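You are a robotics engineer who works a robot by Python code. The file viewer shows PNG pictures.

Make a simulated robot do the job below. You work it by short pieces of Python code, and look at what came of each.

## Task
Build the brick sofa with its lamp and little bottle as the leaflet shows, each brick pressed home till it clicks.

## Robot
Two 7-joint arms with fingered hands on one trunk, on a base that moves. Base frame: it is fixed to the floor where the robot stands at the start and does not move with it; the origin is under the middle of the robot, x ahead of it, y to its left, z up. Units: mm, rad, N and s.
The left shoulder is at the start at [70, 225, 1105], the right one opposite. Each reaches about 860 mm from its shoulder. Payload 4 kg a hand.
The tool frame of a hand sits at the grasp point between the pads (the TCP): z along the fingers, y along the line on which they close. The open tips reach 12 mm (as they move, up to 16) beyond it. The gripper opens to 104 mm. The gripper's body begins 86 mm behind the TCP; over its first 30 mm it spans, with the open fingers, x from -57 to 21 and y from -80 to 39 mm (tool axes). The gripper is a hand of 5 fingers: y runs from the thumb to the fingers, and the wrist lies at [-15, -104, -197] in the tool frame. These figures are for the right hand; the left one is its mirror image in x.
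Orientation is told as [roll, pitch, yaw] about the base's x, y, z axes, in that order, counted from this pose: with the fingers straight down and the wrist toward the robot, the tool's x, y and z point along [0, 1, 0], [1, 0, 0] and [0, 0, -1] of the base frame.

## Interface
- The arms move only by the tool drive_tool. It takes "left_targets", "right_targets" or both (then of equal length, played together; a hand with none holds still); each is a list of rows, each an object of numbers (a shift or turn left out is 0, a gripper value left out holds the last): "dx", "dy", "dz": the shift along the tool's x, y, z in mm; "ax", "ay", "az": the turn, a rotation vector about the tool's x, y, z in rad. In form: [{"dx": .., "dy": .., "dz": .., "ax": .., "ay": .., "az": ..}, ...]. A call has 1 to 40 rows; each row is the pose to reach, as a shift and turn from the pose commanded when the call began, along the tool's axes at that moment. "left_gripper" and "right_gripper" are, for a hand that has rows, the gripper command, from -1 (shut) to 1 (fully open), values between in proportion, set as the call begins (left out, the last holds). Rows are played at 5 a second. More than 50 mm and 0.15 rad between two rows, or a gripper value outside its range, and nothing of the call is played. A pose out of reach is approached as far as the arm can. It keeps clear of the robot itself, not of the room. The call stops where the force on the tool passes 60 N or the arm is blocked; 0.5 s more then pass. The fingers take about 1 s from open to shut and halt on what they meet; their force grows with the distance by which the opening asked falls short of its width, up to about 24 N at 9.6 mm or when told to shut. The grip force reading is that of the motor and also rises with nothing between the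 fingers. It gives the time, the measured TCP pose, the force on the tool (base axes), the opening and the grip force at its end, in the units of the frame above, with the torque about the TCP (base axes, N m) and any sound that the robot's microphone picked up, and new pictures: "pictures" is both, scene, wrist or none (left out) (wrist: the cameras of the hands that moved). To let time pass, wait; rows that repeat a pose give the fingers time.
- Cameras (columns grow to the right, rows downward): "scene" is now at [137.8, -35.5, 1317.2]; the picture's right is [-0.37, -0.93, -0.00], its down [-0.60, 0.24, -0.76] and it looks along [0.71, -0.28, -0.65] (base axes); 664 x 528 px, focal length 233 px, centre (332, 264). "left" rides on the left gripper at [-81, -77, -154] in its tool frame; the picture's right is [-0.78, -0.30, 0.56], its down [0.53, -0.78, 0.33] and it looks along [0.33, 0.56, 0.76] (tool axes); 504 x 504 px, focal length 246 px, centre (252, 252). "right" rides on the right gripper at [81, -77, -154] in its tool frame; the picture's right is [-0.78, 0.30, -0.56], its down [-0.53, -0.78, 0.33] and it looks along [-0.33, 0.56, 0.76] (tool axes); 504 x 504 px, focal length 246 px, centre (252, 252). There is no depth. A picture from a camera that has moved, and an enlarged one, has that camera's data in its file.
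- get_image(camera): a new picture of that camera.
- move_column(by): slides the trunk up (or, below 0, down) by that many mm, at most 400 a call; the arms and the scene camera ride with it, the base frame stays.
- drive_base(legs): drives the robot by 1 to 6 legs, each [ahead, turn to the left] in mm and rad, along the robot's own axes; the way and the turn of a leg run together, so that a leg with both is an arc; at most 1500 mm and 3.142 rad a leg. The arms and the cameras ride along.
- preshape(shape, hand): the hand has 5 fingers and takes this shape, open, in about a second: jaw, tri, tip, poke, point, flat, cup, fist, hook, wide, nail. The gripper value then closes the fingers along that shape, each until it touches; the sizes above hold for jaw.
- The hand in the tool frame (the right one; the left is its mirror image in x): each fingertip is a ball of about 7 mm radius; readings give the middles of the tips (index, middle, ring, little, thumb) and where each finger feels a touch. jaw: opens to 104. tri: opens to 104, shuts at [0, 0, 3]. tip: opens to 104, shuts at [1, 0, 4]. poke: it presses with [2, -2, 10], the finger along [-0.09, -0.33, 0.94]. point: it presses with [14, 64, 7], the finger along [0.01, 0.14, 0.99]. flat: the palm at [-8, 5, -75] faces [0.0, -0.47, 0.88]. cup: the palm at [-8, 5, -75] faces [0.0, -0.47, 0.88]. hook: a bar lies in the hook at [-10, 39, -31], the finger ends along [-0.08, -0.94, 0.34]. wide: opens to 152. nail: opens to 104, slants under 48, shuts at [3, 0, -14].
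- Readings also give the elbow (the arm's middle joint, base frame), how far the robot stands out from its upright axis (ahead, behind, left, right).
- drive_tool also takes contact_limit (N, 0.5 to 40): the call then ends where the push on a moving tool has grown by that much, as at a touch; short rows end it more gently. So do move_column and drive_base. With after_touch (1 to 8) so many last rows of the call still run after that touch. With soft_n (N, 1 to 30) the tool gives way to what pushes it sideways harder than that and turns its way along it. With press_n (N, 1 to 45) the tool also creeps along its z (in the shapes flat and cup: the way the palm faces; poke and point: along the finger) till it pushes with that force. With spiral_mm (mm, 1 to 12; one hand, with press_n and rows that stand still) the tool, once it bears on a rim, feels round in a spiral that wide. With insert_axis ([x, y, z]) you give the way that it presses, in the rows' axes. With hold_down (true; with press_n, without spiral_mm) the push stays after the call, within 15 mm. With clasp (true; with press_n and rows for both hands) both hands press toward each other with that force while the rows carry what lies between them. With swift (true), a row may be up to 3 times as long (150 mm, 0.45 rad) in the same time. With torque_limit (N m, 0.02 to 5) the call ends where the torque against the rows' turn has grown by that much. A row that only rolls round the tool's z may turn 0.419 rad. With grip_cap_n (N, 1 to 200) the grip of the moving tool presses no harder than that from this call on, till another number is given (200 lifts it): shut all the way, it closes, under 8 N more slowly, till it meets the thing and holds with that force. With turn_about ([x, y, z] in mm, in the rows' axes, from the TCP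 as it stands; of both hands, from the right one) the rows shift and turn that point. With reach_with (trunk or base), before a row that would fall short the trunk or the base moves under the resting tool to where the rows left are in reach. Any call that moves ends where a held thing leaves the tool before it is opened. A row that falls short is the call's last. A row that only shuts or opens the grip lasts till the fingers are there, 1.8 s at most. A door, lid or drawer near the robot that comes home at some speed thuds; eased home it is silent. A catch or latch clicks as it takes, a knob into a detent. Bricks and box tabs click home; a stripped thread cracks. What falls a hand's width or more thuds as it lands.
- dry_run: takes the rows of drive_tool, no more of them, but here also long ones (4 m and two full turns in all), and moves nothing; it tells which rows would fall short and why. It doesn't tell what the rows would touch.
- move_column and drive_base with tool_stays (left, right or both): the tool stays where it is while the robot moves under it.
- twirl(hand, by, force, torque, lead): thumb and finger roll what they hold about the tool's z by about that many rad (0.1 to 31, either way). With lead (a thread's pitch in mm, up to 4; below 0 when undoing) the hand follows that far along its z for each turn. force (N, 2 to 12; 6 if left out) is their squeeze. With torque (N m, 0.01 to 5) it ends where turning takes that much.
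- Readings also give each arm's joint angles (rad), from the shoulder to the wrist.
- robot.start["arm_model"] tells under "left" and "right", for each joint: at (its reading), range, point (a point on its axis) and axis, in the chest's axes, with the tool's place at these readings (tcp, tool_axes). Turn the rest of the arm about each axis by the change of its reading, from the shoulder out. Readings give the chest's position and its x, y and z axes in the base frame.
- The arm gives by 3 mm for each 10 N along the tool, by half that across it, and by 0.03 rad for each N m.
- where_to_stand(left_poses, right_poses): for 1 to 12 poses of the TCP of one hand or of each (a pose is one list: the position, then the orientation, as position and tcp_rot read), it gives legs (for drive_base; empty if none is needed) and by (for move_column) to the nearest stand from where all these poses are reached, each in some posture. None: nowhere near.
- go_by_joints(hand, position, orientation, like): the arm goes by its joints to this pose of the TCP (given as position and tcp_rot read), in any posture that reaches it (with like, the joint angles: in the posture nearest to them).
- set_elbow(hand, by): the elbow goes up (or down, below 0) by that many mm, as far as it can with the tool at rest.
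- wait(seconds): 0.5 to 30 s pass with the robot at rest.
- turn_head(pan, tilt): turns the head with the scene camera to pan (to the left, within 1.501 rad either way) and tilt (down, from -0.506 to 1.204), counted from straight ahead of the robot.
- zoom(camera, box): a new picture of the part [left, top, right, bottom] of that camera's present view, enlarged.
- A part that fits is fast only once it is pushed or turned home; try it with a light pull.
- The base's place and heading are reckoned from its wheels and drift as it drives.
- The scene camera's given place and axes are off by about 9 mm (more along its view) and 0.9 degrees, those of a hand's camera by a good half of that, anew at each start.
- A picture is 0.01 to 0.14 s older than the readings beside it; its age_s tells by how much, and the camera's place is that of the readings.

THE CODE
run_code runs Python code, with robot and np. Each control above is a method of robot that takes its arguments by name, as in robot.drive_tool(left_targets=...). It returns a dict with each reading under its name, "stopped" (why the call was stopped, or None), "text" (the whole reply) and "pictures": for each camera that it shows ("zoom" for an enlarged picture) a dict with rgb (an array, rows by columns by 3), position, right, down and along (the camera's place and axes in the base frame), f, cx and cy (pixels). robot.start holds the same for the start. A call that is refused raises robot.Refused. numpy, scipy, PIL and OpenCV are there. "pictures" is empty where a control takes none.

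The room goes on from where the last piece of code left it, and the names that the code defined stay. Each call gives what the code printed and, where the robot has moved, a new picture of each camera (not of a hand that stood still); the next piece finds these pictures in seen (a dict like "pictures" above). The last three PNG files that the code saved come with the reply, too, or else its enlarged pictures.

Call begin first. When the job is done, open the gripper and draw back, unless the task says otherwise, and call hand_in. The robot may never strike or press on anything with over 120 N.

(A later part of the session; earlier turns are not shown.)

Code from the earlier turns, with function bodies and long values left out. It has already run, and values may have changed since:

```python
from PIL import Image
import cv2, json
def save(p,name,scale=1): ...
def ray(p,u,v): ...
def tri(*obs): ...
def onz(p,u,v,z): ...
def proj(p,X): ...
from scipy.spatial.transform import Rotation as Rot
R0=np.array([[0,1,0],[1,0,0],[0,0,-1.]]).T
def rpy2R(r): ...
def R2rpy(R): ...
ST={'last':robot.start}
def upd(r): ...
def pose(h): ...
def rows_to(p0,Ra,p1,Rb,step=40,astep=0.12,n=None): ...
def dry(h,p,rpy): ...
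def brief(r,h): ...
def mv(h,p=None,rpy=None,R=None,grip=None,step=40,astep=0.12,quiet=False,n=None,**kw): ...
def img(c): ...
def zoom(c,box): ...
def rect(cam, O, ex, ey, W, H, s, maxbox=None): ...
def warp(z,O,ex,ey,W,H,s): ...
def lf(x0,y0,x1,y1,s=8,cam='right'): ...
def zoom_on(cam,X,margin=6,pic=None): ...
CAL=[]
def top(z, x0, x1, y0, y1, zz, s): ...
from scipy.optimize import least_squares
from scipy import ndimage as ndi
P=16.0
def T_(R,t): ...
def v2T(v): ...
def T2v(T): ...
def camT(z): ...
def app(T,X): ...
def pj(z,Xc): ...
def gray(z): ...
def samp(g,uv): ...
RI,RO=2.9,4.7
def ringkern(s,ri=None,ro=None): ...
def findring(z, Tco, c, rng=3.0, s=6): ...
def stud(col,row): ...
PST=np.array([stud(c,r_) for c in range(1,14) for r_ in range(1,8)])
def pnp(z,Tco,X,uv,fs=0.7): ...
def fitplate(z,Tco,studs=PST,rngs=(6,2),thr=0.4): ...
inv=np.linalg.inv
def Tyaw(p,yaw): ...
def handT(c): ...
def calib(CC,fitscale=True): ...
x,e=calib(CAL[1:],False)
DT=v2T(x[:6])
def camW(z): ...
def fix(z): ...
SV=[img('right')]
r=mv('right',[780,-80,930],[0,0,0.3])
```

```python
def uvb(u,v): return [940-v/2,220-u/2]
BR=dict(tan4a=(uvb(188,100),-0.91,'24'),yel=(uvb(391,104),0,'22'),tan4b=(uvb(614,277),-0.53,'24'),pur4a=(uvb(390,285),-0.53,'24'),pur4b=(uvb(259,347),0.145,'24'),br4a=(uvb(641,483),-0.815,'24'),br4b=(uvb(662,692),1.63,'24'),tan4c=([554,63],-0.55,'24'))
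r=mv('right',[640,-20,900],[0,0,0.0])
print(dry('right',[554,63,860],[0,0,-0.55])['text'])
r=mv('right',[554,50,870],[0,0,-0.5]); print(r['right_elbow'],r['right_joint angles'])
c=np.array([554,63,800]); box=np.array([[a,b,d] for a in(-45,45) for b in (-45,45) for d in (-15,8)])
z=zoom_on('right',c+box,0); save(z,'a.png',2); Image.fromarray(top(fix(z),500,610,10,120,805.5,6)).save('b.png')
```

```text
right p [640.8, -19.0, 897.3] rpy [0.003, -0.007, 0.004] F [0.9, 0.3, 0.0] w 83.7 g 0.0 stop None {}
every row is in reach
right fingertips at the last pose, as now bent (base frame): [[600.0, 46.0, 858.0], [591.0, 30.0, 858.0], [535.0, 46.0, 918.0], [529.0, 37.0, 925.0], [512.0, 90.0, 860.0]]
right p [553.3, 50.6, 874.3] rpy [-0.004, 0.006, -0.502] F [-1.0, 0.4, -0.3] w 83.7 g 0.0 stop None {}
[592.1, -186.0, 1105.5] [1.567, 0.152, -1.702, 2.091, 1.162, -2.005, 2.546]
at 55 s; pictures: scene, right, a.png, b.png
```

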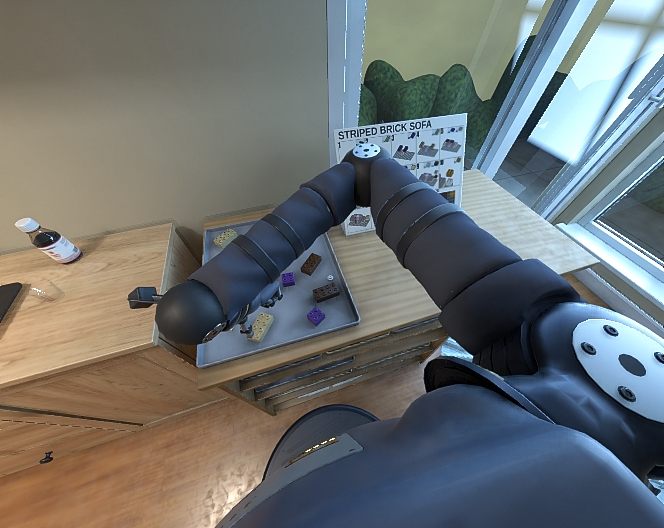

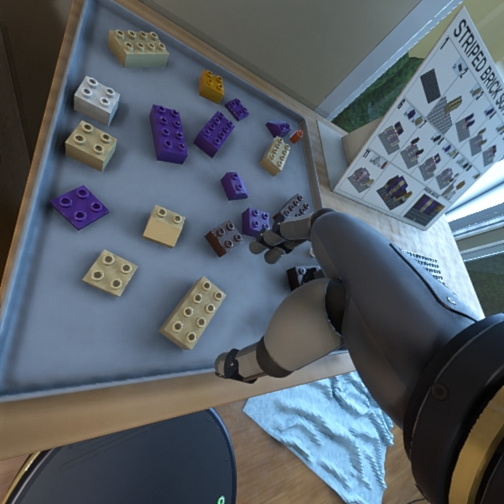

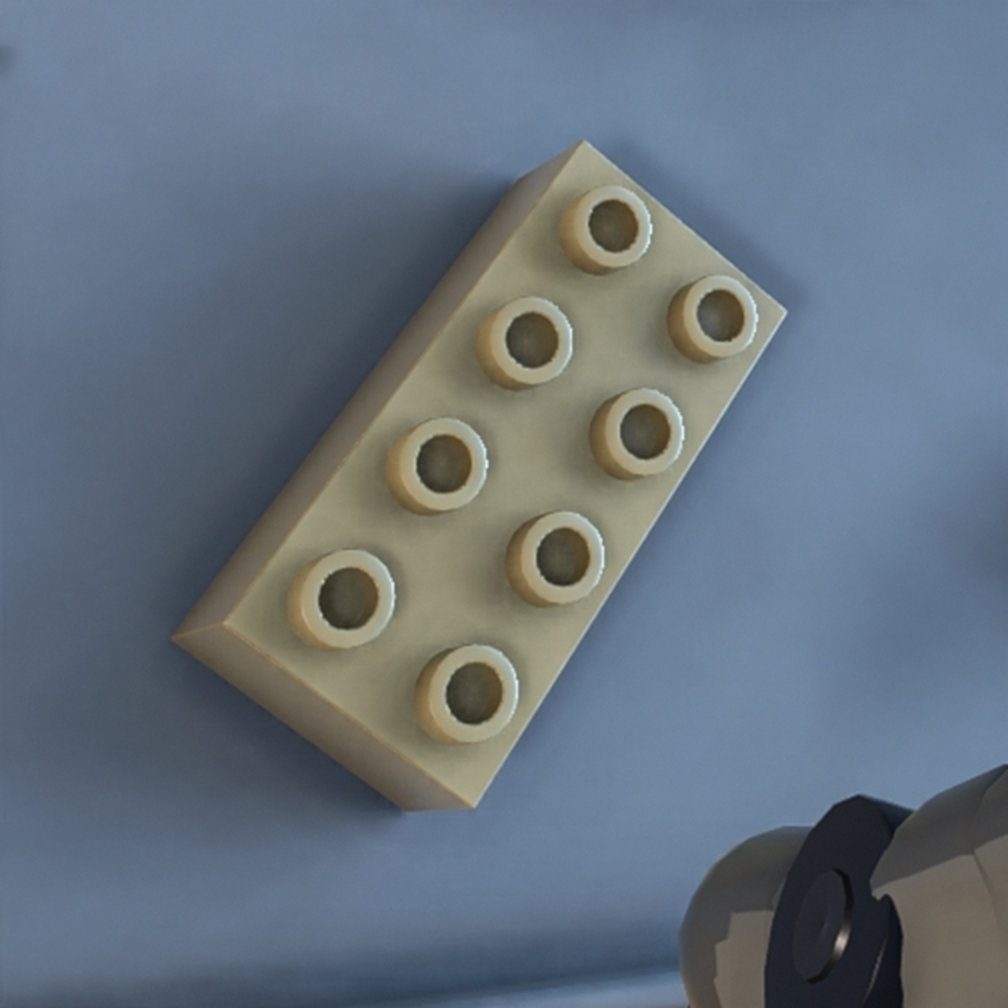

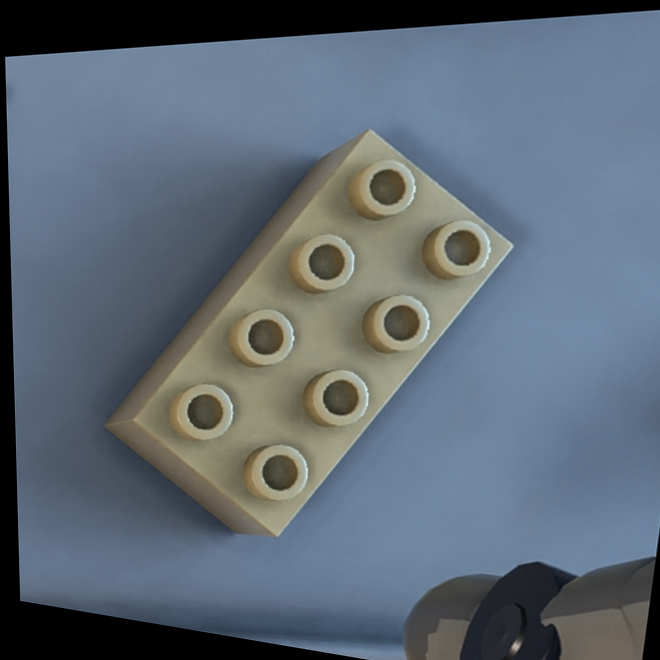

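```python
HS=4.0
def mk(kind):
    nx,ny={'24':(4,2),'22':(2,2),'pl':(2,2),'sl':(2,2),'r1':(1,1),'rp':(1,1)}[kind]
    st=np.array([[(i-(nx-1)/2)*P,(j-(ny-1)/2)*P,0] for i in range(nx) for j in range(ny)])
    if kind=='sl': st=st[st[:,0]>0]
    return dict(kind=kind,nx=nx,ny=ny,studs=st,H=6.4 if kind in('pl','rp') else 19.2)
m=mk('24'); Tb=Tyaw([610-330/6,120-332/6,805.5],-0.68)
Tco,X,uv,e=fitplate(z,inv(camW(z))@Tb,m['studs'],rngs=(3,1.5),thr=0.2); print(len(X),e,T2v(camW(z)@Tco))
pts=np.array([(585,141),(787,312),(474,806),(224,623),(172,637),(407,811),(517,179)])/2
sg=np.array([(1,1,0),(1,-1,0),(-1,-1,0),(-1,1,0),(-1,1,1),(-1,-1,1),(1,1,1)])
f=lambda v:(pj(z,app(Tco,np.c_[sg[:,0]*v[0],sg[:,1]*v[1],-v[2]-sg[:,2]*v[3]]))-pts).ravel()
s=least_squares(f,[32,16,4,19]); print(s.x,s.fun)
for yaw in (-0.68,2.46,0.89): print(dry('right',[555,65,800],[0,0,yaw])['text'].split('\n')[0])
```

```text
8 [0.05 0.03 0.06 0.03 0.07 0.04 0.   0.04] [554.85  64.81 806.59  -0.    -0.    -0.68]
[31.55 15.64  4.12 19.32] [-0.66 -0.16 -0.    0.07  0.29  0.64  0.41 -0.   -0.24  0.57  0.2  -0.27  0.52  0.67]
every row is in reach
every row is in reach
every row is in reach
at 55 s; pictures: scene
```

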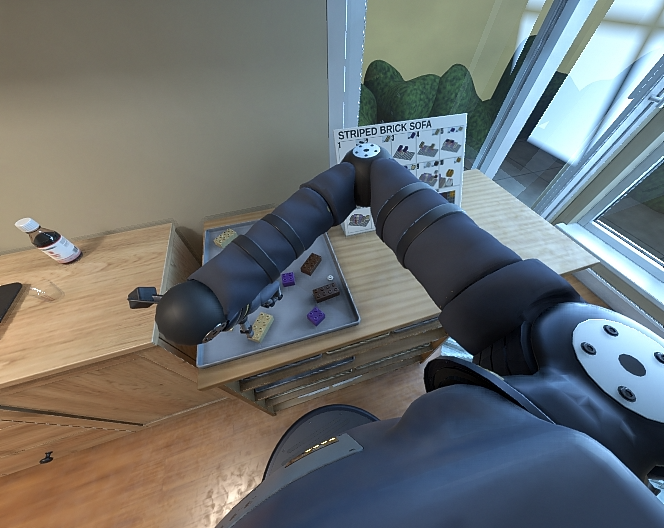

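```python
HS=4.2; GAP=0.35
def edges(m):
    a=m['nx']*8-GAP;b=m['ny']*8-GAP;t=-HS;u=-HS-m['H']
    if m['kind'] in('r1','rp'): return [],None
    if m['kind']=='sl':
        prof=[(a,u),(a,t),(SLX,t),(-a,u+LIP),(-a,u)]
    else: prof=[(a,u),(a,t),(-a,t),(-a,u)]
    n=len(prof);V=np.array([(p[0],s*b,p[1]) for s in (1,-1) for p in prof])
    F=[list(range(n)),list(range(n,2*n))]+[[i,(i+1)%n,(i+1)%n+n,i+n] for i in range(n)]
    return F,V
SLX=0.0;LIP=5.0
def visedges(m,Tco):
    F,V=edges(m)
    if V is None: return []
    c=V.mean(0);cam=inv(Tco)[:3,3];E={}
    for f in F:
        nn=np.cross(V[f[1]]-V[f[0]],V[f[2]]-V[f[1]]);nn/=np.linalg.norm(nn)
        if nn@(V[f[0]]-c)<0: nn=-nn
        d=cam-V[f[0]]
        if nn@d/np.linalg.norm(d)>0.06:
            for i in range(len(f)): E[tuple(sorted((f[i],f[(i+1)%len(f)])))]=1
    return [(V[i],V[j]) for i,j in E]
def colimg(z):
    if 'c' not in z: z['c']=[ndi.gaussian_filter(np.log(np.asarray(z['rgb'])[...,k].astype(np.float32)+8),0.8) for k in range(3)]
    return z['c']
def edgeobs(z,Tco,m,rng_mm=1.0,nobottom=False):
    X=[];U=[];N=[]
    for A,B in visedges(m,Tco):
        if nobottom and max(A[2],B[2])<-HS-m['H']+0.1: continue
        L=np.linalg.norm(B-A);n=max(2,int(L/2)); t=(np.arange(n)+.5)/n
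        Q=A+np.outer(t,B-A); Qc=app(Tco,Q); u=pj(z,Qc); d=u[-1]-u[0]
        if np.linalg.norm(d)<6: continue
        d/=np.linalg.norm(d); nr=np.array([-d[1],d[0]]); R=max(3,rng_mm*z['f']/Qc[:,2].mean()); ss=np.arange(-R,R+.01,.5)
        G=0
        for ch in colimg(z):
            pr=np.mean([samp(ch,u[:,None]+ss[None,:,None]*nr+k*d) for k in(-1.5,0,1.5)],0); G=G+np.gradient(pr,axis=1)**2
        G=np.sqrt(G)
        for i in range(n):
            if np.isnan(G[i]).any(): continue
            k=G[i].argmax()
            if k<2 or k>len(ss)-3 or G[i,k]<0.02: continue
            o=ss[k]+.5*0.5*(G[i,k-1]-G[i,k+1])/(G[i,k-1]-2*G[i,k]+G[i,k+1])
            X.append(Q[i]);U.append(u[i]+o*nr);N.append(nr)
    return np.array(X).reshape(-1,3),np.array(U).reshape(-1,2),np.array(N).reshape(-1,2)
def coarse(z,Tco,m,rng=8,yr=0.25,s=3):
    K=ringkern(s); n=int((36+rng+8)*s); yy,xx=np.mgrid[-n:n+1,-n:n+1]/s
    pa=samp(gray(z),pj(z,app(Tco,np.stack([xx,yy,0*xx],-1)))); pa=np.where(np.isnan(pa),np.nanmean(pa),pa).astype(np.float32)
    h=K.shape[0]//2; sc=np.pad(np.maximum(cv2.matchTemplate(pa,K,cv2.TM_CCOEFF_NORMED),0),h); sc=ndi.gaussian_filter(ndi.maximum_filter(sc,3),1)
    best=(-1,);k=int(rng*s)
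    for a in np.arange(-yr,yr+1e-6,0.025):
        st=np.round(app(Tyaw([0,0,0],a),m['studs'])[:,:2]*s).astype(int)
        tot=sum(sc[n+j-k:n+j+k+1,n+i-k:n+i+k+1] for i,j in st); i,j=np.unravel_index(tot.argmax(),tot.shape)
        if tot[i,j]>best[0]: best=(tot[i,j],(j-k)/s,(i-k)/s,a)
    return Tco@Tyaw([best[1],best[2],0],best[3])
def fitobj(z,Tco,m,dof=(0,1,2,3,4,5),rng=8,yr=0.25,thr=0.25,prior=None,nobottom=False):
    if rng: Tco=coarse(z,Tco,m,rng,yr)
    dof=list(dof);T0=Tco.copy()
    for it,(rr,er) in enumerate([(2.0,0),(1.2,1.2),(1.0,0.7),(1.0,0.6)]):
        o=[(c,findring(z,Tco,c,rr)) for c in m['studs']]; o=[(c,q) for c,q in o if q and q[1]>thr]
        X=np.array([c for c,q in o]).reshape(-1,3);uv=np.array([q[0] for c,q in o]).reshape(-1,2)
        EX,EU,EN=edgeobs(z,Tco,m,er,nobottom) if er else (np.zeros((0,3)),np.zeros((0,2)),np.zeros((0,2)))
        k=Tco[2,3]/z['f']
        def T(v):
            w=np.zeros(6);w[dof]=v;return Tco@v2T(w)
        def f(v):
            t=T(v); a=(pj(z,app(t,X))-uv).ravel()*k; b=((pj(z,app(t,EX))-EU)*EN).sum(1)*k
            pr=T2v(inv(T0)@t)*np.array([.003,.003,.003,.1,.1,.1])
            return np.r_[a*2,b*0.6,pr]
        s=least_squares(f,np.zeros(len(dof)),loss='cauchy',f_scale=0.5 if it==0 else 0.12,x_scale=np.array([1,1,1,.03,.03,.03])[dof]); rs=f(s.x); Tco=T(s.x)
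    a=rs[:2*len(X)]/2;b=rs[2*len(X):-6]/0.6
    info='rings %d/%d rms %.2f edges %d med %.2f'%(len(X),len(m['studs']),np.sqrt((a**2).mean()) if len(a) else -1,(np.abs(b)<.25).sum(),np.median(np.abs(b)) if len(b) else -1)
    return Tco,info
def overlay(z,items,sc=2):
    im=cv2.resize(np.asarray(z['rgb']).astype(np.uint8),None,fx=sc,fy=sc,interpolation=cv2.INTER_CUBIC)
    th=np.linspace(0,2*np.pi,25)
    for Tco,m,col in items:
        L=[np.array([A,B]) for A,B in visedges(m,Tco)] if 'kind' in m else []
        L+=[c+np.c_[np.cos(th),np.sin(th),0*th]*RI for c in m['studs']]
        if m.get('kind') in('r1','rp'): L+=[np.c_[np.cos(th)*7.65,np.sin(th)*7.65,0*th+h] for h in(-HS,-HS-m['H'])]
        for l in L: cv2.polylines(im,[np.round((pj(z,app(Tco,l))*sc-.5)*8).astype(np.int32)],False,col,1,cv2.LINE_AA,3)
    return im
def yawof(T): return float(np.arctan2(T[1,0],T[0,0]))
def desc(T):
    v=Rot.from_matrix(T[:3,:3]).as_euler('xyz'); return 'xyz %.2f %.2f %.2f rpy %.3f %.3f %.3f'%(*T[:3,3],*v)
def handW(h='right'):
    p,R=pose(h); return T_(R,p)
LASTPIC={}
def zoomW(Xw,margin=4,cam='right'):
    # box from the nominal camera at the present readings
    Tc=handW()@HC; uv=252+246.2*app(inv(Tc),Xw)[:,:2]/app(inv(Tc),Xw)[:,2:]
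    lo=uv.min(0)-margin;hi=uv.max(0)+margin; c=(lo+hi)/2; h=min(max((hi-lo).max()/2,42),252); c=np.clip(c,h,504-h)
    return zoom('right',[c[0]-h,c[1]-h,c[0]+h,c[1]+h])
HC=v2T(np.mean([T2v(inv(handT(c))@camW(c['z'])) for c in CAL],0)); print(T2v(HC))
def boxof(T,m,pad=6):
    return app(T,np.array([[a*(m['nx']*8+pad),b*(m['ny']*8+pad),h] for a in(-1,1) for b in(-1,1) for h in(2,-HS-m['H'])]))
def look(T,m,name='a.png',**kw):
    upd(robot.wait(seconds=0.5))
    z=zoomW(boxof(T,m,kw.get('rng',8)+2)); Tco,info=fitobj(z,inv(camW(z))@T,m,**kw); Tw=camW(z)@Tco
    print('look',desc(Tw),info)
    if name: Image.fromarray(overlay(z,[(Tco,m,(255,0,0))],1.5)).save(name)
    return Tw,z,Tco
Tb=camW(z)@Tco
r=mv('right',[Tb[0,3],Tb[1,3],835],[0,0,yawof(Tb)],grip=0.6); print(r['right_joint angles'],r['right_fingertips'])
Tb,z,Tco=look(Tb,m)
```

```text
[  83.4   -76.54 -159.47   -0.68    0.66    2.51]
right p [556.7, 64.9, 834.8] rpy [-0.001, -0.001, -0.685] F [0.0, -0.5, 0.7] w 83.7 g 0.2 stop None {}
[1.58, 0.049, -1.831, 1.948, 1.236, -1.927, 2.74] [[9.9, 47.3, 3.9], [-8.9, 49.5, 4.2], [-25.0, -6.4, -55.9], [-35.7, -8.0, -62.5], [0.4, -50.3, 2.7]]
look xyz 554.44 65.91 807.42 rpy -0.002 0.002 -0.685 rings 8/8 rms 0.06 edges 151 med 0.05
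at 57 s; pictures: scene, right, a.png
```

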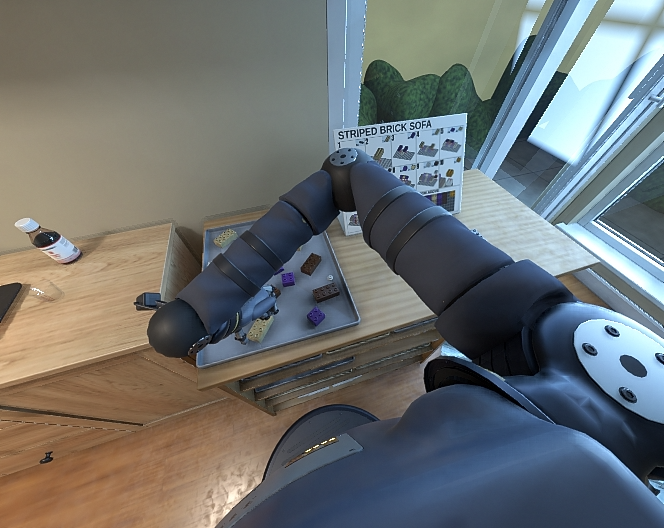

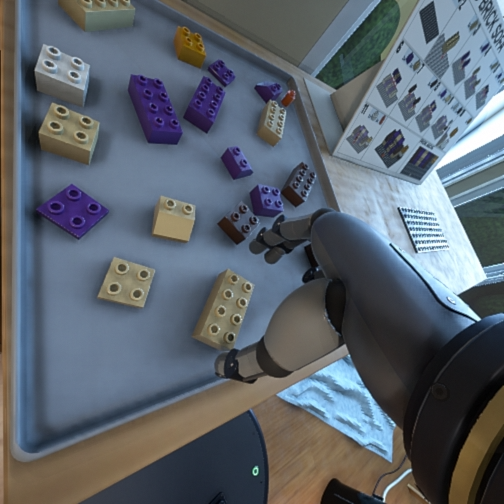

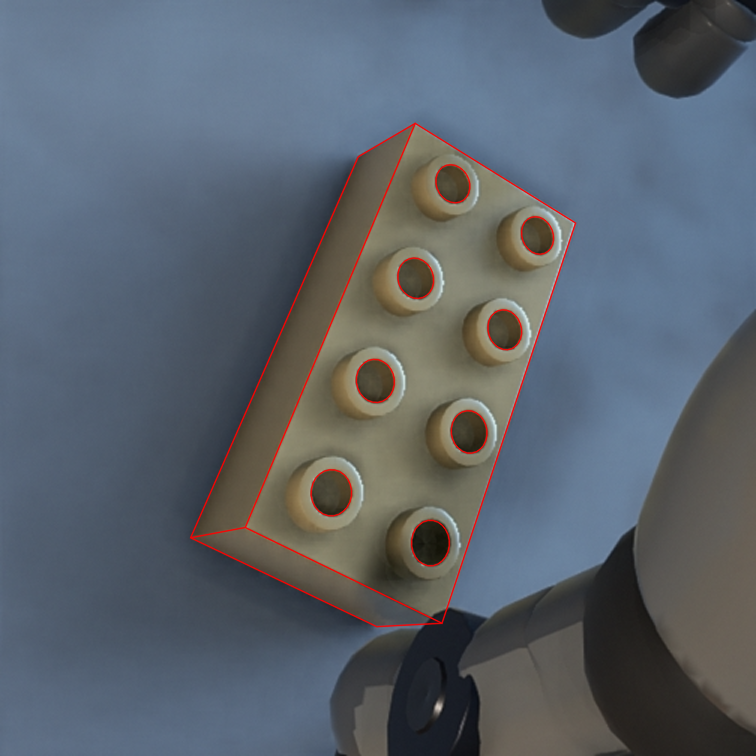

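```python
def tipsover(z,im,sc):
    for t in np.array(ST['last']['right_fingertips'])[[0,1,4]]:
        q=app(inv(HC),t); u=pj(z,q)*sc-.5; cv2.circle(im,(int(u[0]*8),int(u[1]*8)),int(8*sc*7*z['f']/q[2]),(0,255,0),1,cv2.LINE_AA,3)
    return im
def goto(p,yaw=None,R=None,tol=1.2,n=2,**kw):
    R=rpy2R([0,0,yaw]) if R is None else R
    for i in range(n):
        r=mv('right',p,R=R,quiet=True,**kw)
        if r['stopped']: break
        p0,Ra=pose('right')
        if np.linalg.norm(p0-p)<tol and Rot.from_matrix(Ra.T@R).magnitude()<0.008: break
    return r
r=goto([Tb[0,3],Tb[1,3],815],yawof(Tb)); brief(r,'right')
r=mv('right',[Tb[0,3],Tb[1,3],800.7],[0,0,yawof(Tb)],contact_limit=5)
Tb,z,Tco=look(Tb,m,name=None,rng=4)
z=zoom('right',[180,215,350,385])
Image.fromarray(tipsover(z,overlay(z,[(Tco,m,(255,0,0))],2),2)).save('a.png')
print(desc(T_(R0,np.zeros(3))@inv(HC@inv(HC))@HC@Tco))
```

```text
right p [554.0, 66.2, 815.7] rpy [0.001, 0.001, -0.684] F [0.1, 0.0, 0.3] w 83.7 g 0.1 stop None {}
right p [553.7, 64.0, 799.1] rpy [-0.001, -0.001, -0.684] F [0.3, 1.4, 0.7] w 83.7 g 0.1 stop None {}
look xyz 555.40 65.28 807.81 rpy -0.007 -0.002 -0.684 rings 8/8 rms 0.08 edges 144 med 0.06
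xyz 0.08 0.68 8.02 rpy -0.007 -0.000 0.001
at 59 s; pictures: scene, right, a.png
```

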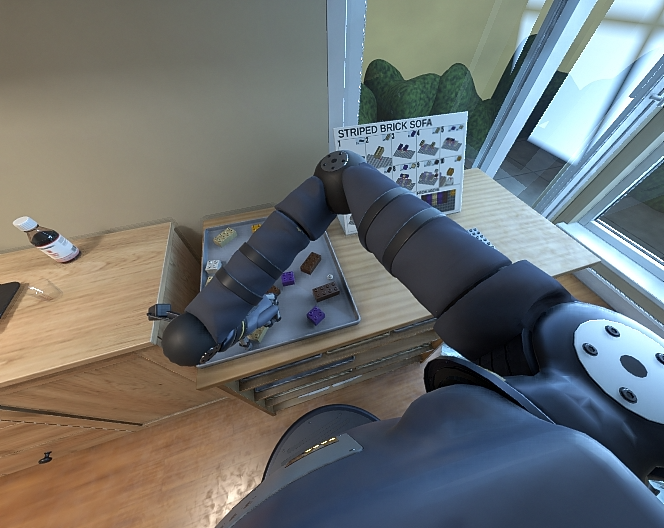

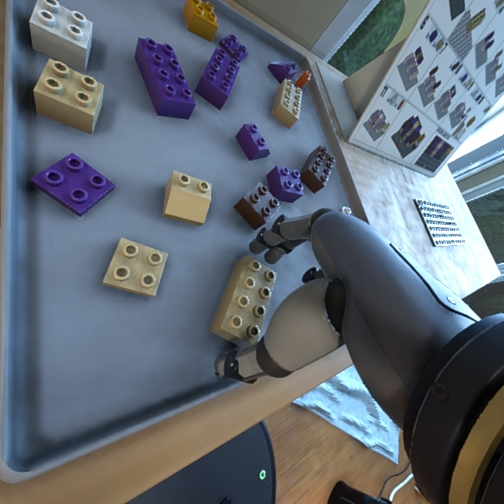

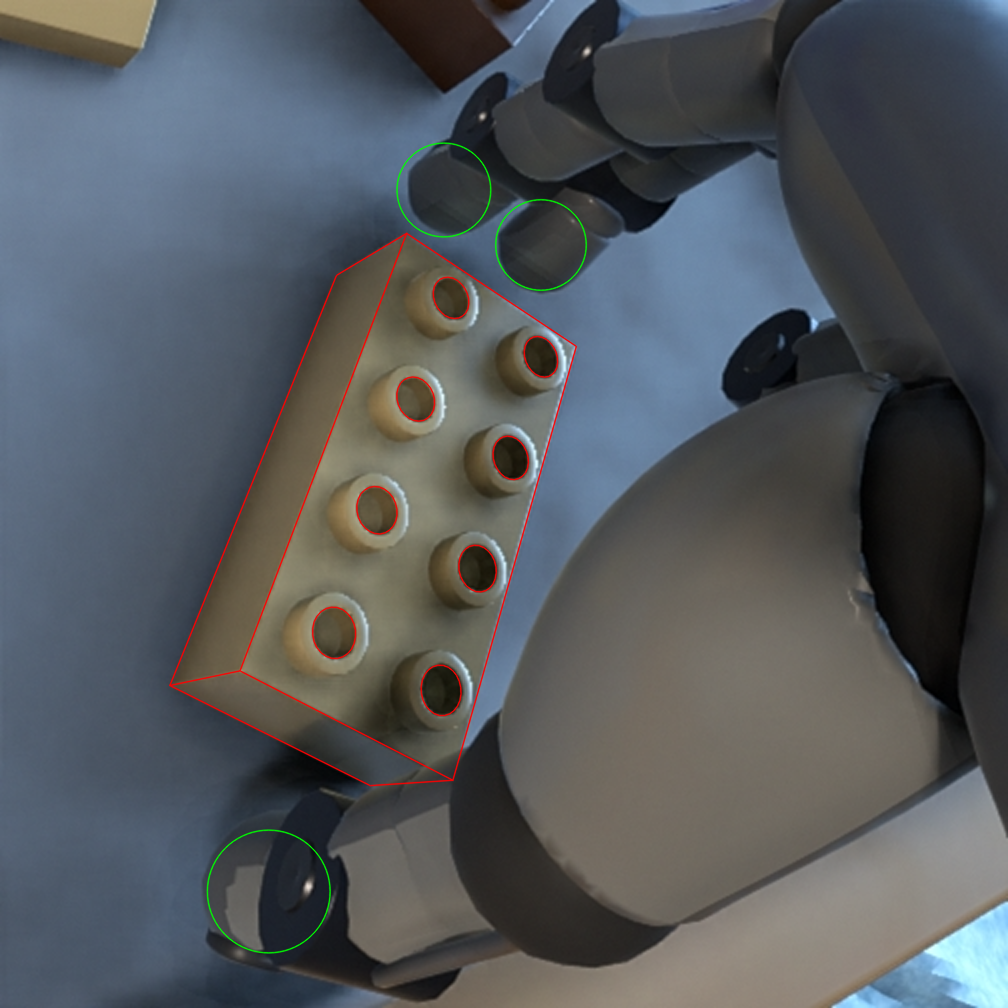

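```python
TR0=T_(R0,np.zeros(3))
def rel(d=(0,0,0),a=(0,0,0),n=1,hold=0,grip=None,quiet=True,**kw):
    # shift d and turn a in the hand-aligned frame (x toward the fingers, y left, z up)
    v=np.r_[R0.T@np.array(d,float),R0.T@np.array(a,float)]
    rows=[dict(zip(['dx','dy','dz','ax','ay','az'],[float(x) for x in v*min(i+1,n)/n])) for i in range(n+hold)]
    if grip is not None: kw['right_gripper']=grip
    r=upd(robot.drive_tool(right_targets=rows,**kw))
    if not quiet or r['stopped']: brief(r,'right')
    return r
def extra(r):
    std=set(ST0keys)
    print({k:v for k,v in r.items() if k not in std})
ST0keys=list(robot.start.keys())+["right joints allow a turn about the tool's z of"]
def inhand(IH,m,name='b.png',**kw):
    Tw=handW()@inv(TR0)@IH
    z=zoomW(boxof(Tw,m,8)); kw.setdefault('rng',4)
    Tco,info=fitobj(z,inv(HC)@inv(TR0)@IH,m,**kw); IH=TR0@HC@Tco
    print('inhand',desc(IH),info)
    if name: Image.fromarray(overlay(z,[(Tco,m,(255,0,0))],1.5)).save(name)
    return IH
r=rel((0,0.6,1.5))
r=rel(grip=-1,hold=5,quiet=False); extra(r); print(r['right_fingertips'])
IH=inhand(Tyaw([0,0,6.5],0),m,'a.png')
r=rel((0,0,40),n=4,quiet=False); extra(r)
IH=inhand(IH,m)
```

```text
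right p [553.9, 65.3, 803.1] rpy [0.001, -0.002, -0.685] F [2.1, -1.6, 4.5] w 52.5 g 0.1 stop None {}
{'left_mean force': [0.05, 0.0, 0.07], 'right_mean force': [0.69, -0.79, 3.08], 'right_touch': [[8.6, 19.8, 4.0], None, None, None, [-0.6, -42.7, 3.0]]}
[[9.5, 23.9, 5.2], [-9.2, 24.6, 3.3], [-25.0, -6.9, -54.9], [-35.7, -8.0, -62.5], [-1.3, -47.4, 3.8]]
inhand xyz 5.85 1.03 3.88 rpy -0.006 -0.012 0.043 rings 6/8 rms 0.14 edges 72 med 0.07
right p [552.7, 63.3, 840.2] rpy [0.001, -0.001, -0.684] F [0.0, -0.3, 0.6] w 51.3 g 23.8 stop None {}
{'right_touch': [[8.0, 20.2, 2.9], [-6.6, 19.5, 8.4], None, None, [-0.4, -44.2, 2.0]]}
inhand xyz 4.90 -0.45 2.08 rpy -0.034 0.010 -0.033 rings 6/8 rms 0.07 edges 62 med 0.06
at 64 s; pictures: scene, right, a.png, b.png
```

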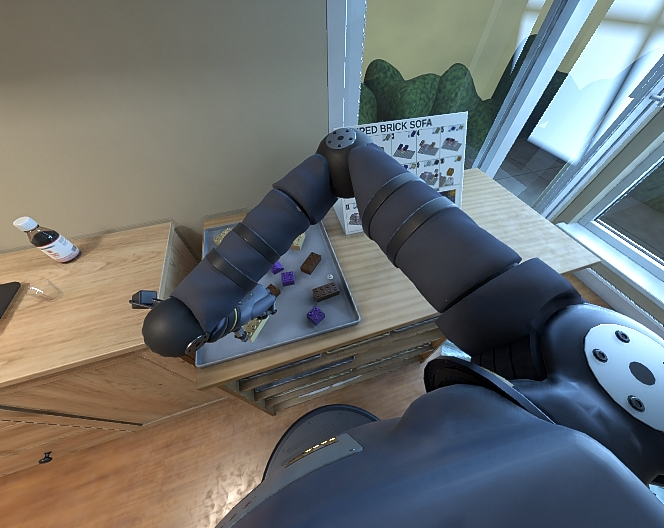

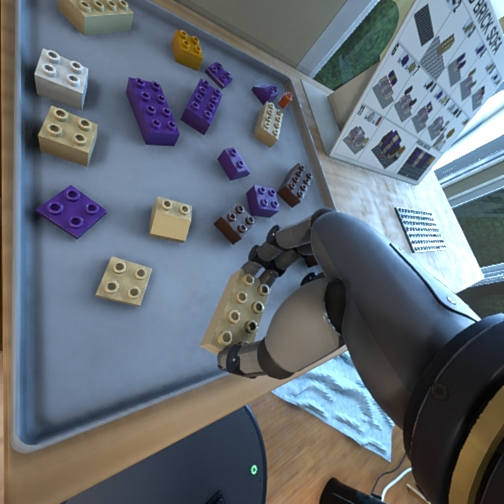

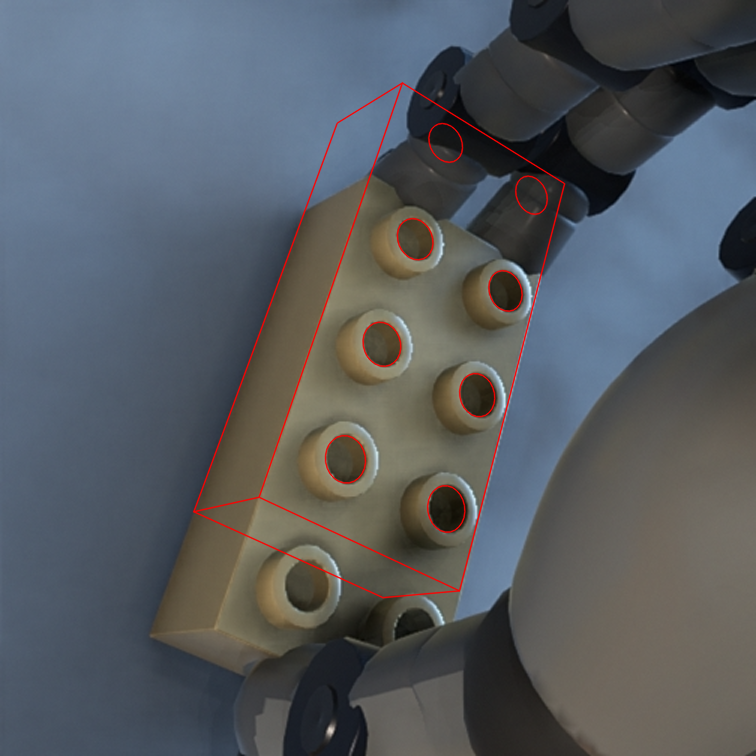

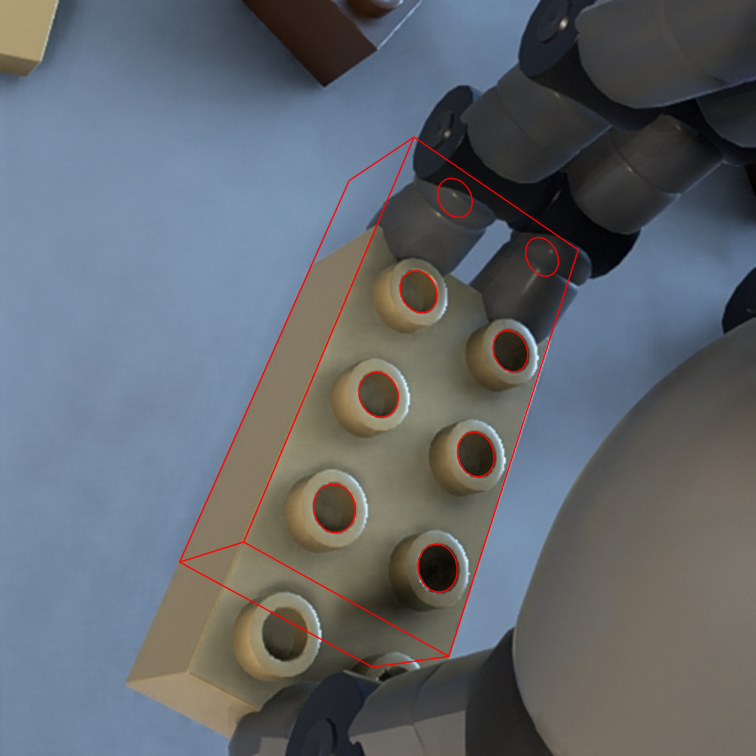

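```python
IH=inhand(IH@Tyaw([-16,0,0],0),m,'a.png'); print(ST['last']['right_fingertips'])
r=goto([575,45,840],0.4); brief(r,'right'); print(r['right_joint angles'])
IH=inhand(IH,m,'b.png')
r=mv('right',[575,45,800],[0,0,0.4],step=5,contact_limit=2); extra(r)
r=rel(grip=0.6,hold=4,quiet=False)
r=rel((0,0,50),n=3)
Tb,z,Tco=look(Tyaw([565,41,807.3],0.37),m,name='c.png')
```

```text
inhand xyz -11.27 0.29 2.61 rpy -0.035 0.017 -0.036 rings 7/8 rms 0.06 edges 104 med 0.06
[[8.1, 23.8, 3.8], [-10.6, 22.6, 3.5], [-25.2, -7.5, -61.6], [-35.7, -7.3, -67.9], [0.1, -45.4, 2.9]]
right p [574.9, 46.6, 839.2] rpy [0.004, -0.004, 0.403] F [-0.4, 0.7, 0.2] w 51.3 g 23.9 stop None {}
[1.822, 0.387, -2.079, 2.278, 0.787, -1.227, 1.892]
inhand xyz -11.41 0.28 2.99 rpy -0.034 0.017 -0.032 rings 7/8 rms 0.05 edges 124 med 0.07
right p [575.7, 45.4, 803.2] rpy [-0.003, -0.003, 0.393] F [1.3, 0.4, 2.9] w 46.4 g 23.8 stop None {}
{'right_touch': [[9.8, 20.2, 4.2], [-6.6, 20.0, 5.0], None, None, [-0.1, -42.8, 2.9]]}
right p [574.6, 45.2, 799.8] rpy [-0.002, 0.001, 0.395] F [0.9, 0.2, -0.6] w 83.8 g 0.1 stop None {}
look xyz 571.75 44.55 806.69 rpy -0.000 -0.002 0.382 rings 8/8 rms 0.05 edges 143 med 0.04
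at 72 s; pictures: scene, right, a.png, b.png, c.png
```

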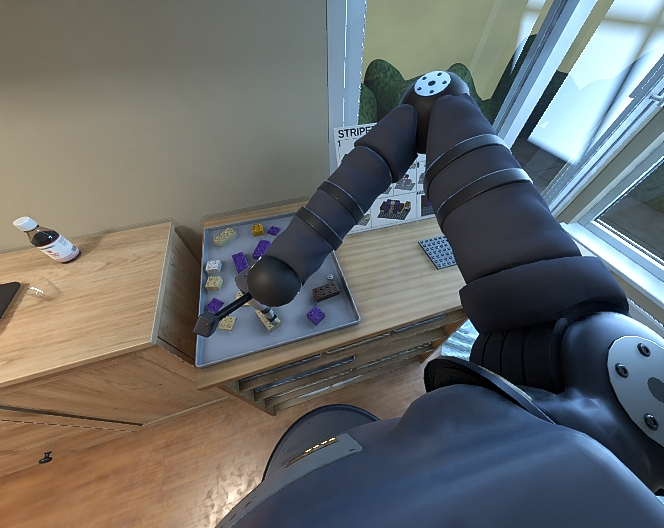

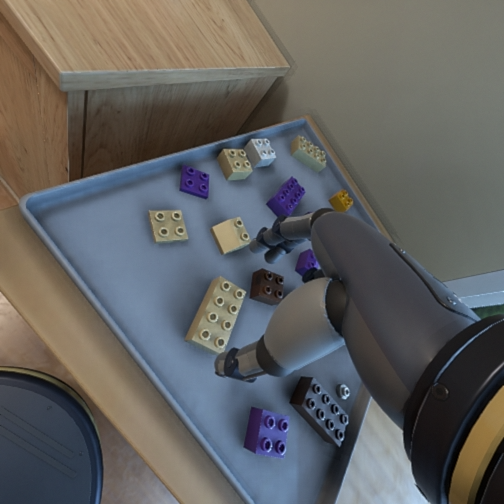

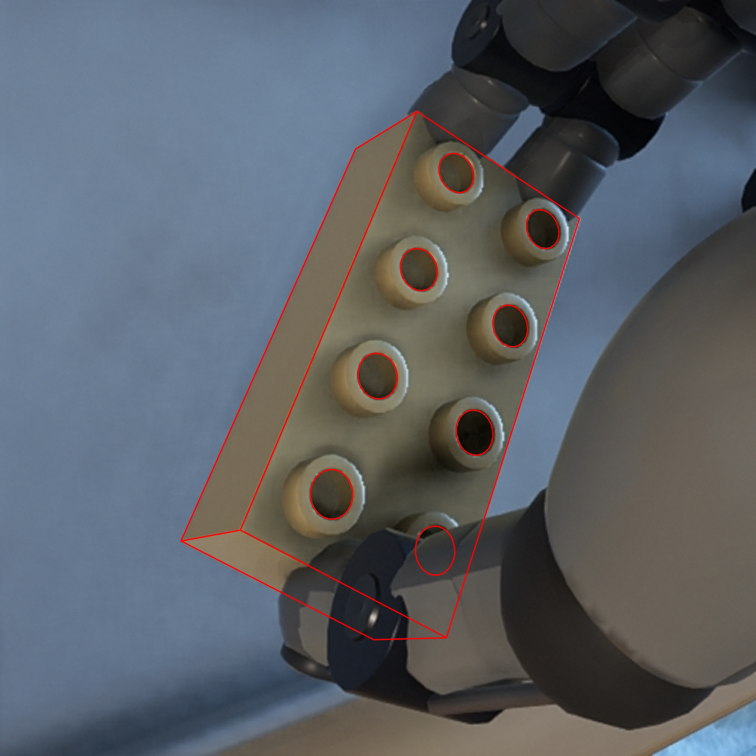

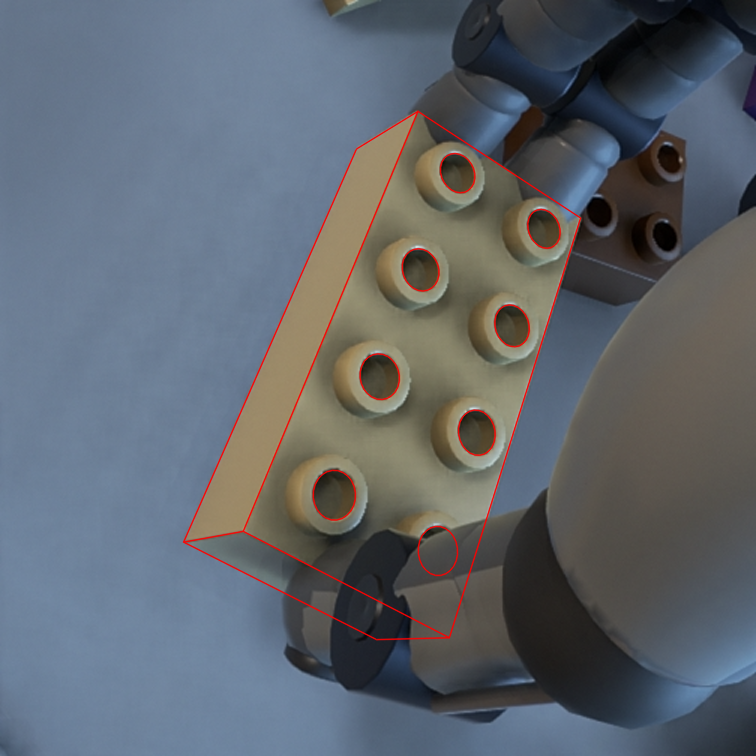

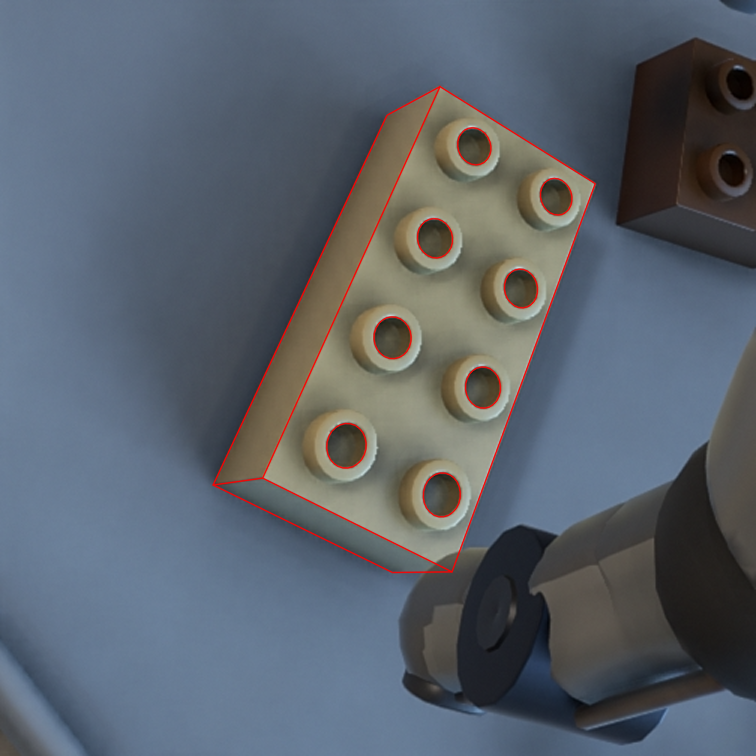

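```python
def hand_for(Tw,IHd):
    # hand pose (tool frame) that puts an object with in-hand pose IHd at Tw
    return Tw@inv(IHd)@TR0
def flat(T): return Tyaw(T[:3,3],yawof(T))
def gotoT(Th,**kw): return goto(Th[:3,3],R=Th[:3,:3],**kw)
def servo(Tw,m,IHd,tol=0.5,n=3,name=None,**kw):
    # bring the lying object to the in-hand pose IHd by looking at it
    for i in range(n):
        Tw,z,Tco=look(Tw,m,name=name,**kw); IH=TR0@HC@Tco
        d=IH[:3,3]-IHd[:3,3]; a=yawof(IH)-yawof(IHd); Rh=handW()[:3,:3]@R0.T; tl=Rot.from_matrix(Rh).as_euler('xyz')
        print('  off',d,round(a,3))
        if (np.abs(d).max()<tol and abs(a)<0.012) or i==n-1: break
        rel(d,(-tl[0]*.5,-tl[1]*.5,a))
    return Tw,IH
r=gotoT(hand_for(flat(Tb),Tyaw([0,0,-10],0)))
r=gotoT(hand_for(flat(Tb),Tyaw([0,0,6.5],0)),n=1,contact_limit=5)
Tb,IH=servo(Tb,m,Tyaw([0,0,6.5],0),rng=4)
def gi(r):
    print('w',r['right_width'],'g',r['right_grip_force'],'F',r['right_contact_force'],'tips',np.array(r['right_fingertips'])[[0,1,4]].tolist(),'touch',r.get('right_touch'),r['stopped'])
for cap in (3,6,10):
    r=rel(grip=-1,hold=7,grip_cap_n=cap); gi(r)
    IH=inhand(IH,m,'abc'[(3,6,10).index(cap)]+'.png',rng=7)
```

```text
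look xyz 571.49 42.16 806.84 rpy -0.003 -0.002 0.379 rings 8/8 rms 0.06 edges 136 med 0.05
  off [-1.74 -1.15  0.3 ] 0.002
look xyz 570.70 43.28 807.27 rpy -0.001 -0.004 0.382 rings 8/8 rms 0.06 edges 145 med 0.05
  off [ 0.26 -0.2   0.39] -0.006
w 53.5 g 2.9 F [2.5, 1.3, 5.6] tips [[8.9, 24.7, 3.7], [-8.5, 25.4, 4.1], [-0.2, -45.9, 3.2]] touch None None
inhand xyz 5.55 1.23 4.88 rpy -0.007 0.012 0.014 rings 6/8 rms 0.03 edges 74 med 0.07
w 51.3 g 6.0 F [0.8, 0.3, 3.1] tips [[8.9, 24.7, 3.7], [-9.1, 24.3, 3.4], [0.1, -44.8, 3.3]] touch [[9.0, 20.9, 3.7], [-8.5, 21.7, 3.8], None, None, [0.6, -41.9, 2.9]] None
inhand xyz 5.54 0.48 5.19 rpy -0.005 0.012 -0.017 rings 6/8 rms 0.03 edges 79 med 0.07
w 50.2 g 10.4 F [1.9, 1.5, 5.3] tips [[7.5, 23.7, 4.1], [-7.9, 23.3, 3.6], [0.1, -44.8, 3.3]] touch None None
inhand xyz 5.44 0.66 5.36 rpy -0.003 0.005 -0.007 rings 6/8 rms 0.07 edges 70 med 0.05
at 82 s; pictures: scene, right, a.png, b.png, c.png
```

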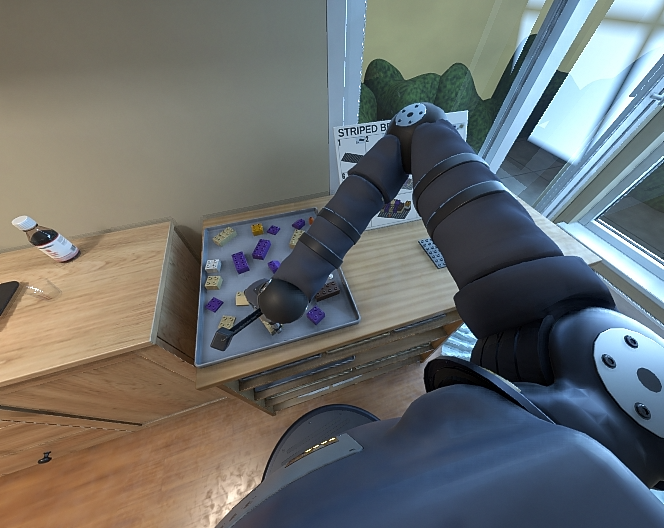

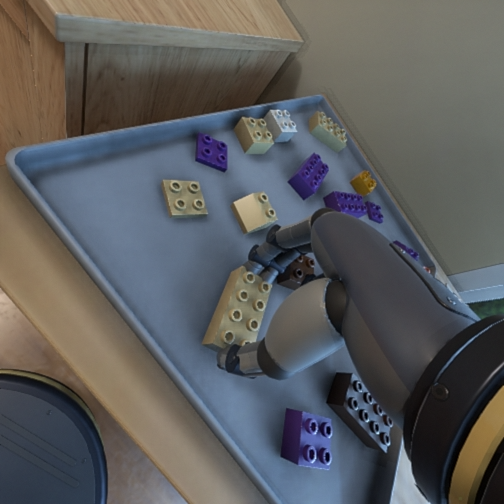

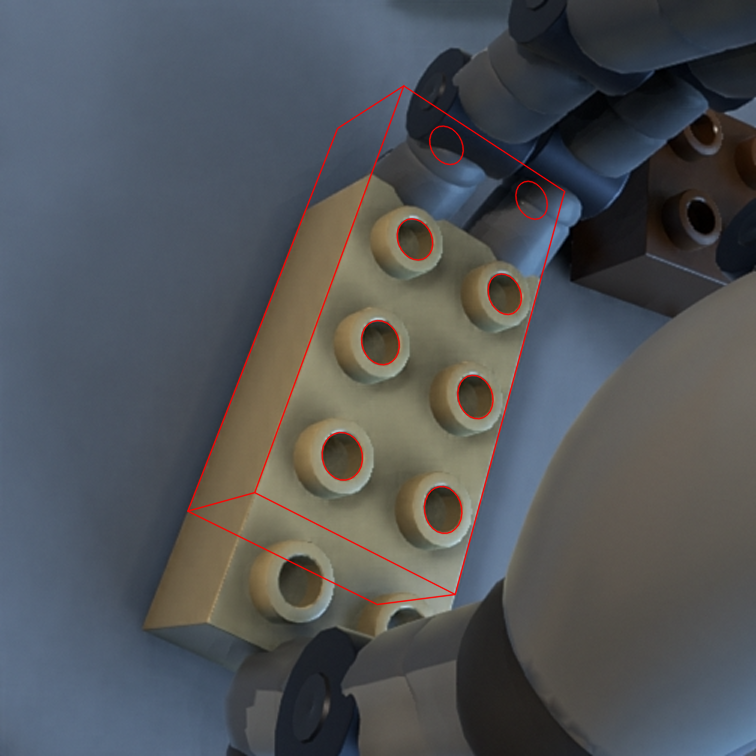

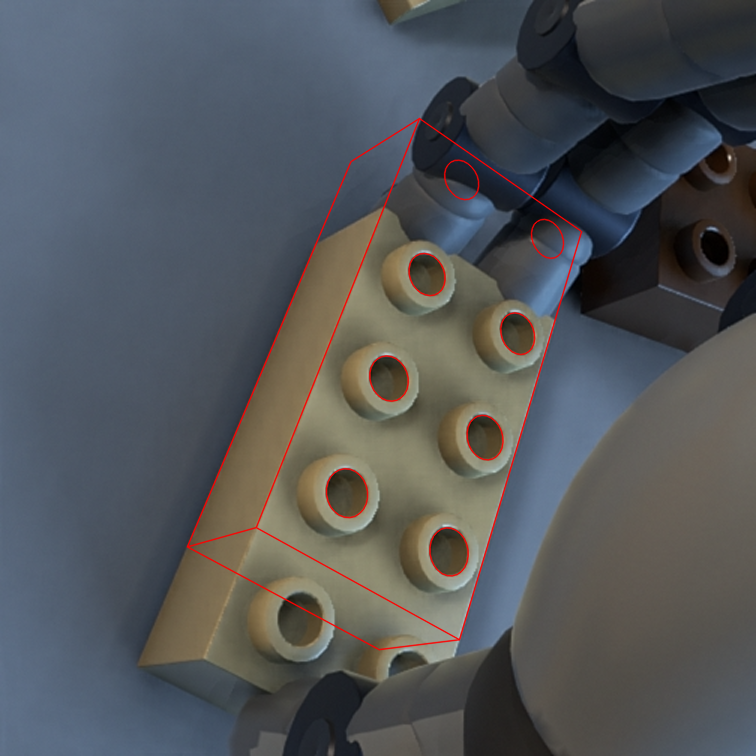

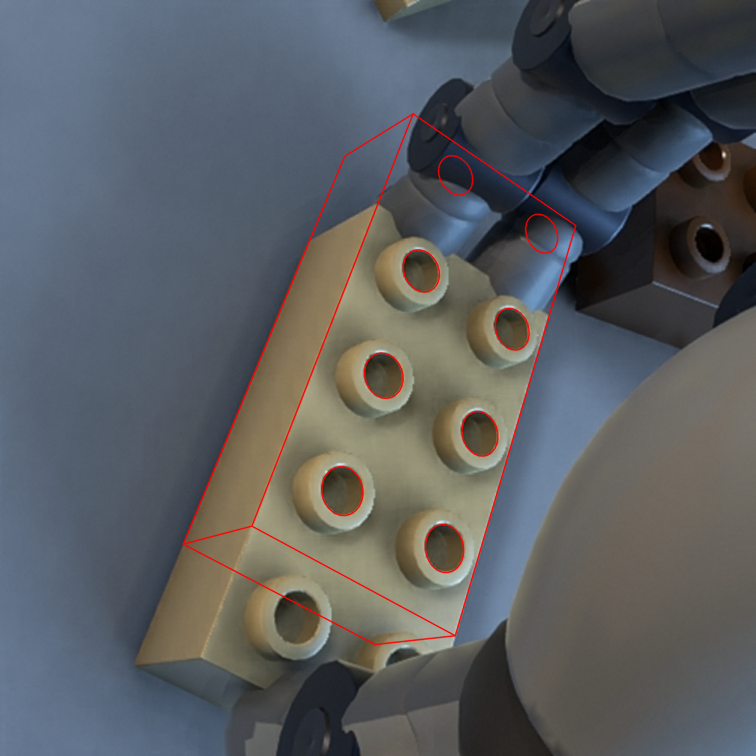

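```python
def gw(w): return float(np.clip(w/52-1,-1,1))
r=rel(grip=0.6,hold=4,grip_cap_n=200); gi(r)
Tb,IH=servo(Tyaw([567,42,807],0.38),m,Tyaw([0,0,7],0),rng=7.5)
for i,w in enumerate((66,62,58,54)):
    r=rel(grip=gw(w),hold=4); gi(r)
    IH=inhand(IH,m,'aabc'[i]+'.png',rng=6)
```

```text
w 84.4 g 0.1 F [-0.7, -0.2, -0.7] tips [[8.6, 48.4, 4.1], [-8.4, 47.8, 5.0], [-0.5, -50.3, 2.7]] touch None None
look xyz 565.16 41.82 808.30 rpy 0.001 -0.002 0.382 rings 8/8 rms 0.05 edges 137 med 0.05
  off [-4.65  0.45 -1.78] -0.003
look xyz 566.27 40.91 807.50 rpy -0.000 -0.002 0.382 rings 8/8 rms 0.07 edges 143 med 0.06
  off [ 0.62 -0.19  0.92] -0.003
look xyz 567.30 41.26 808.33 rpy -0.001 -0.002 0.382 rings 8/8 rms 0.07 edges 140 med 0.06
  off [-0.36  0.47 -0.02] 0.007
w 68.2 g 0.1 F [-0.1, 0.1, -0.9] tips [[9.1, 39.9, 3.9], [-8.9, 39.8, 3.5], [-0.8, -41.9, 3.5]] touch None None
inhand xyz -0.12 0.41 6.99 rpy 0.004 -0.002 0.007 rings 8/8 rms 0.07 edges 141 med 0.05
w 63.5 g 0.0 F [0.8, 0.0, 0.2] tips [[9.7, 37.8, 3.7], [-9.3, 38.7, 3.7], [-0.1, -38.6, 2.7]] touch None None
inhand xyz 0.09 0.46 6.82 rpy 0.004 -0.002 0.002 rings 8/8 rms 0.07 edges 135 med 0.05
w 59.4 g 1.2 F [0.8, 0.5, 2.8] tips [[8.7, 35.7, 3.9], [-9.2, 36.3, 4.0], [0.4, -37.4, 3.3]] touch None None
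inhand xyz -0.65 0.54 5.55 rpy 0.003 -0.001 0.010 rings 8/8 rms 0.07 edges 130 med 0.06
w 56.5 g 6.3 F [2.2, 0.5, 5.0] tips [[8.2, 34.6, 3.7], [-8.8, 35.1, 4.2], [-0.1, -35.6, 3.0]] touch [[8.6, 31.7, 3.6], [-8.4, 32.3, 4.7], None, None, [0.0, -31.7, 2.8]] None
inhand xyz -0.22 0.56 4.76 rpy 0.004 0.004 0.006 rings 8/8 rms 0.05 edges 128 med 0.08
at 93 s; pictures: scene, right, a.png, b.png, c.png
```

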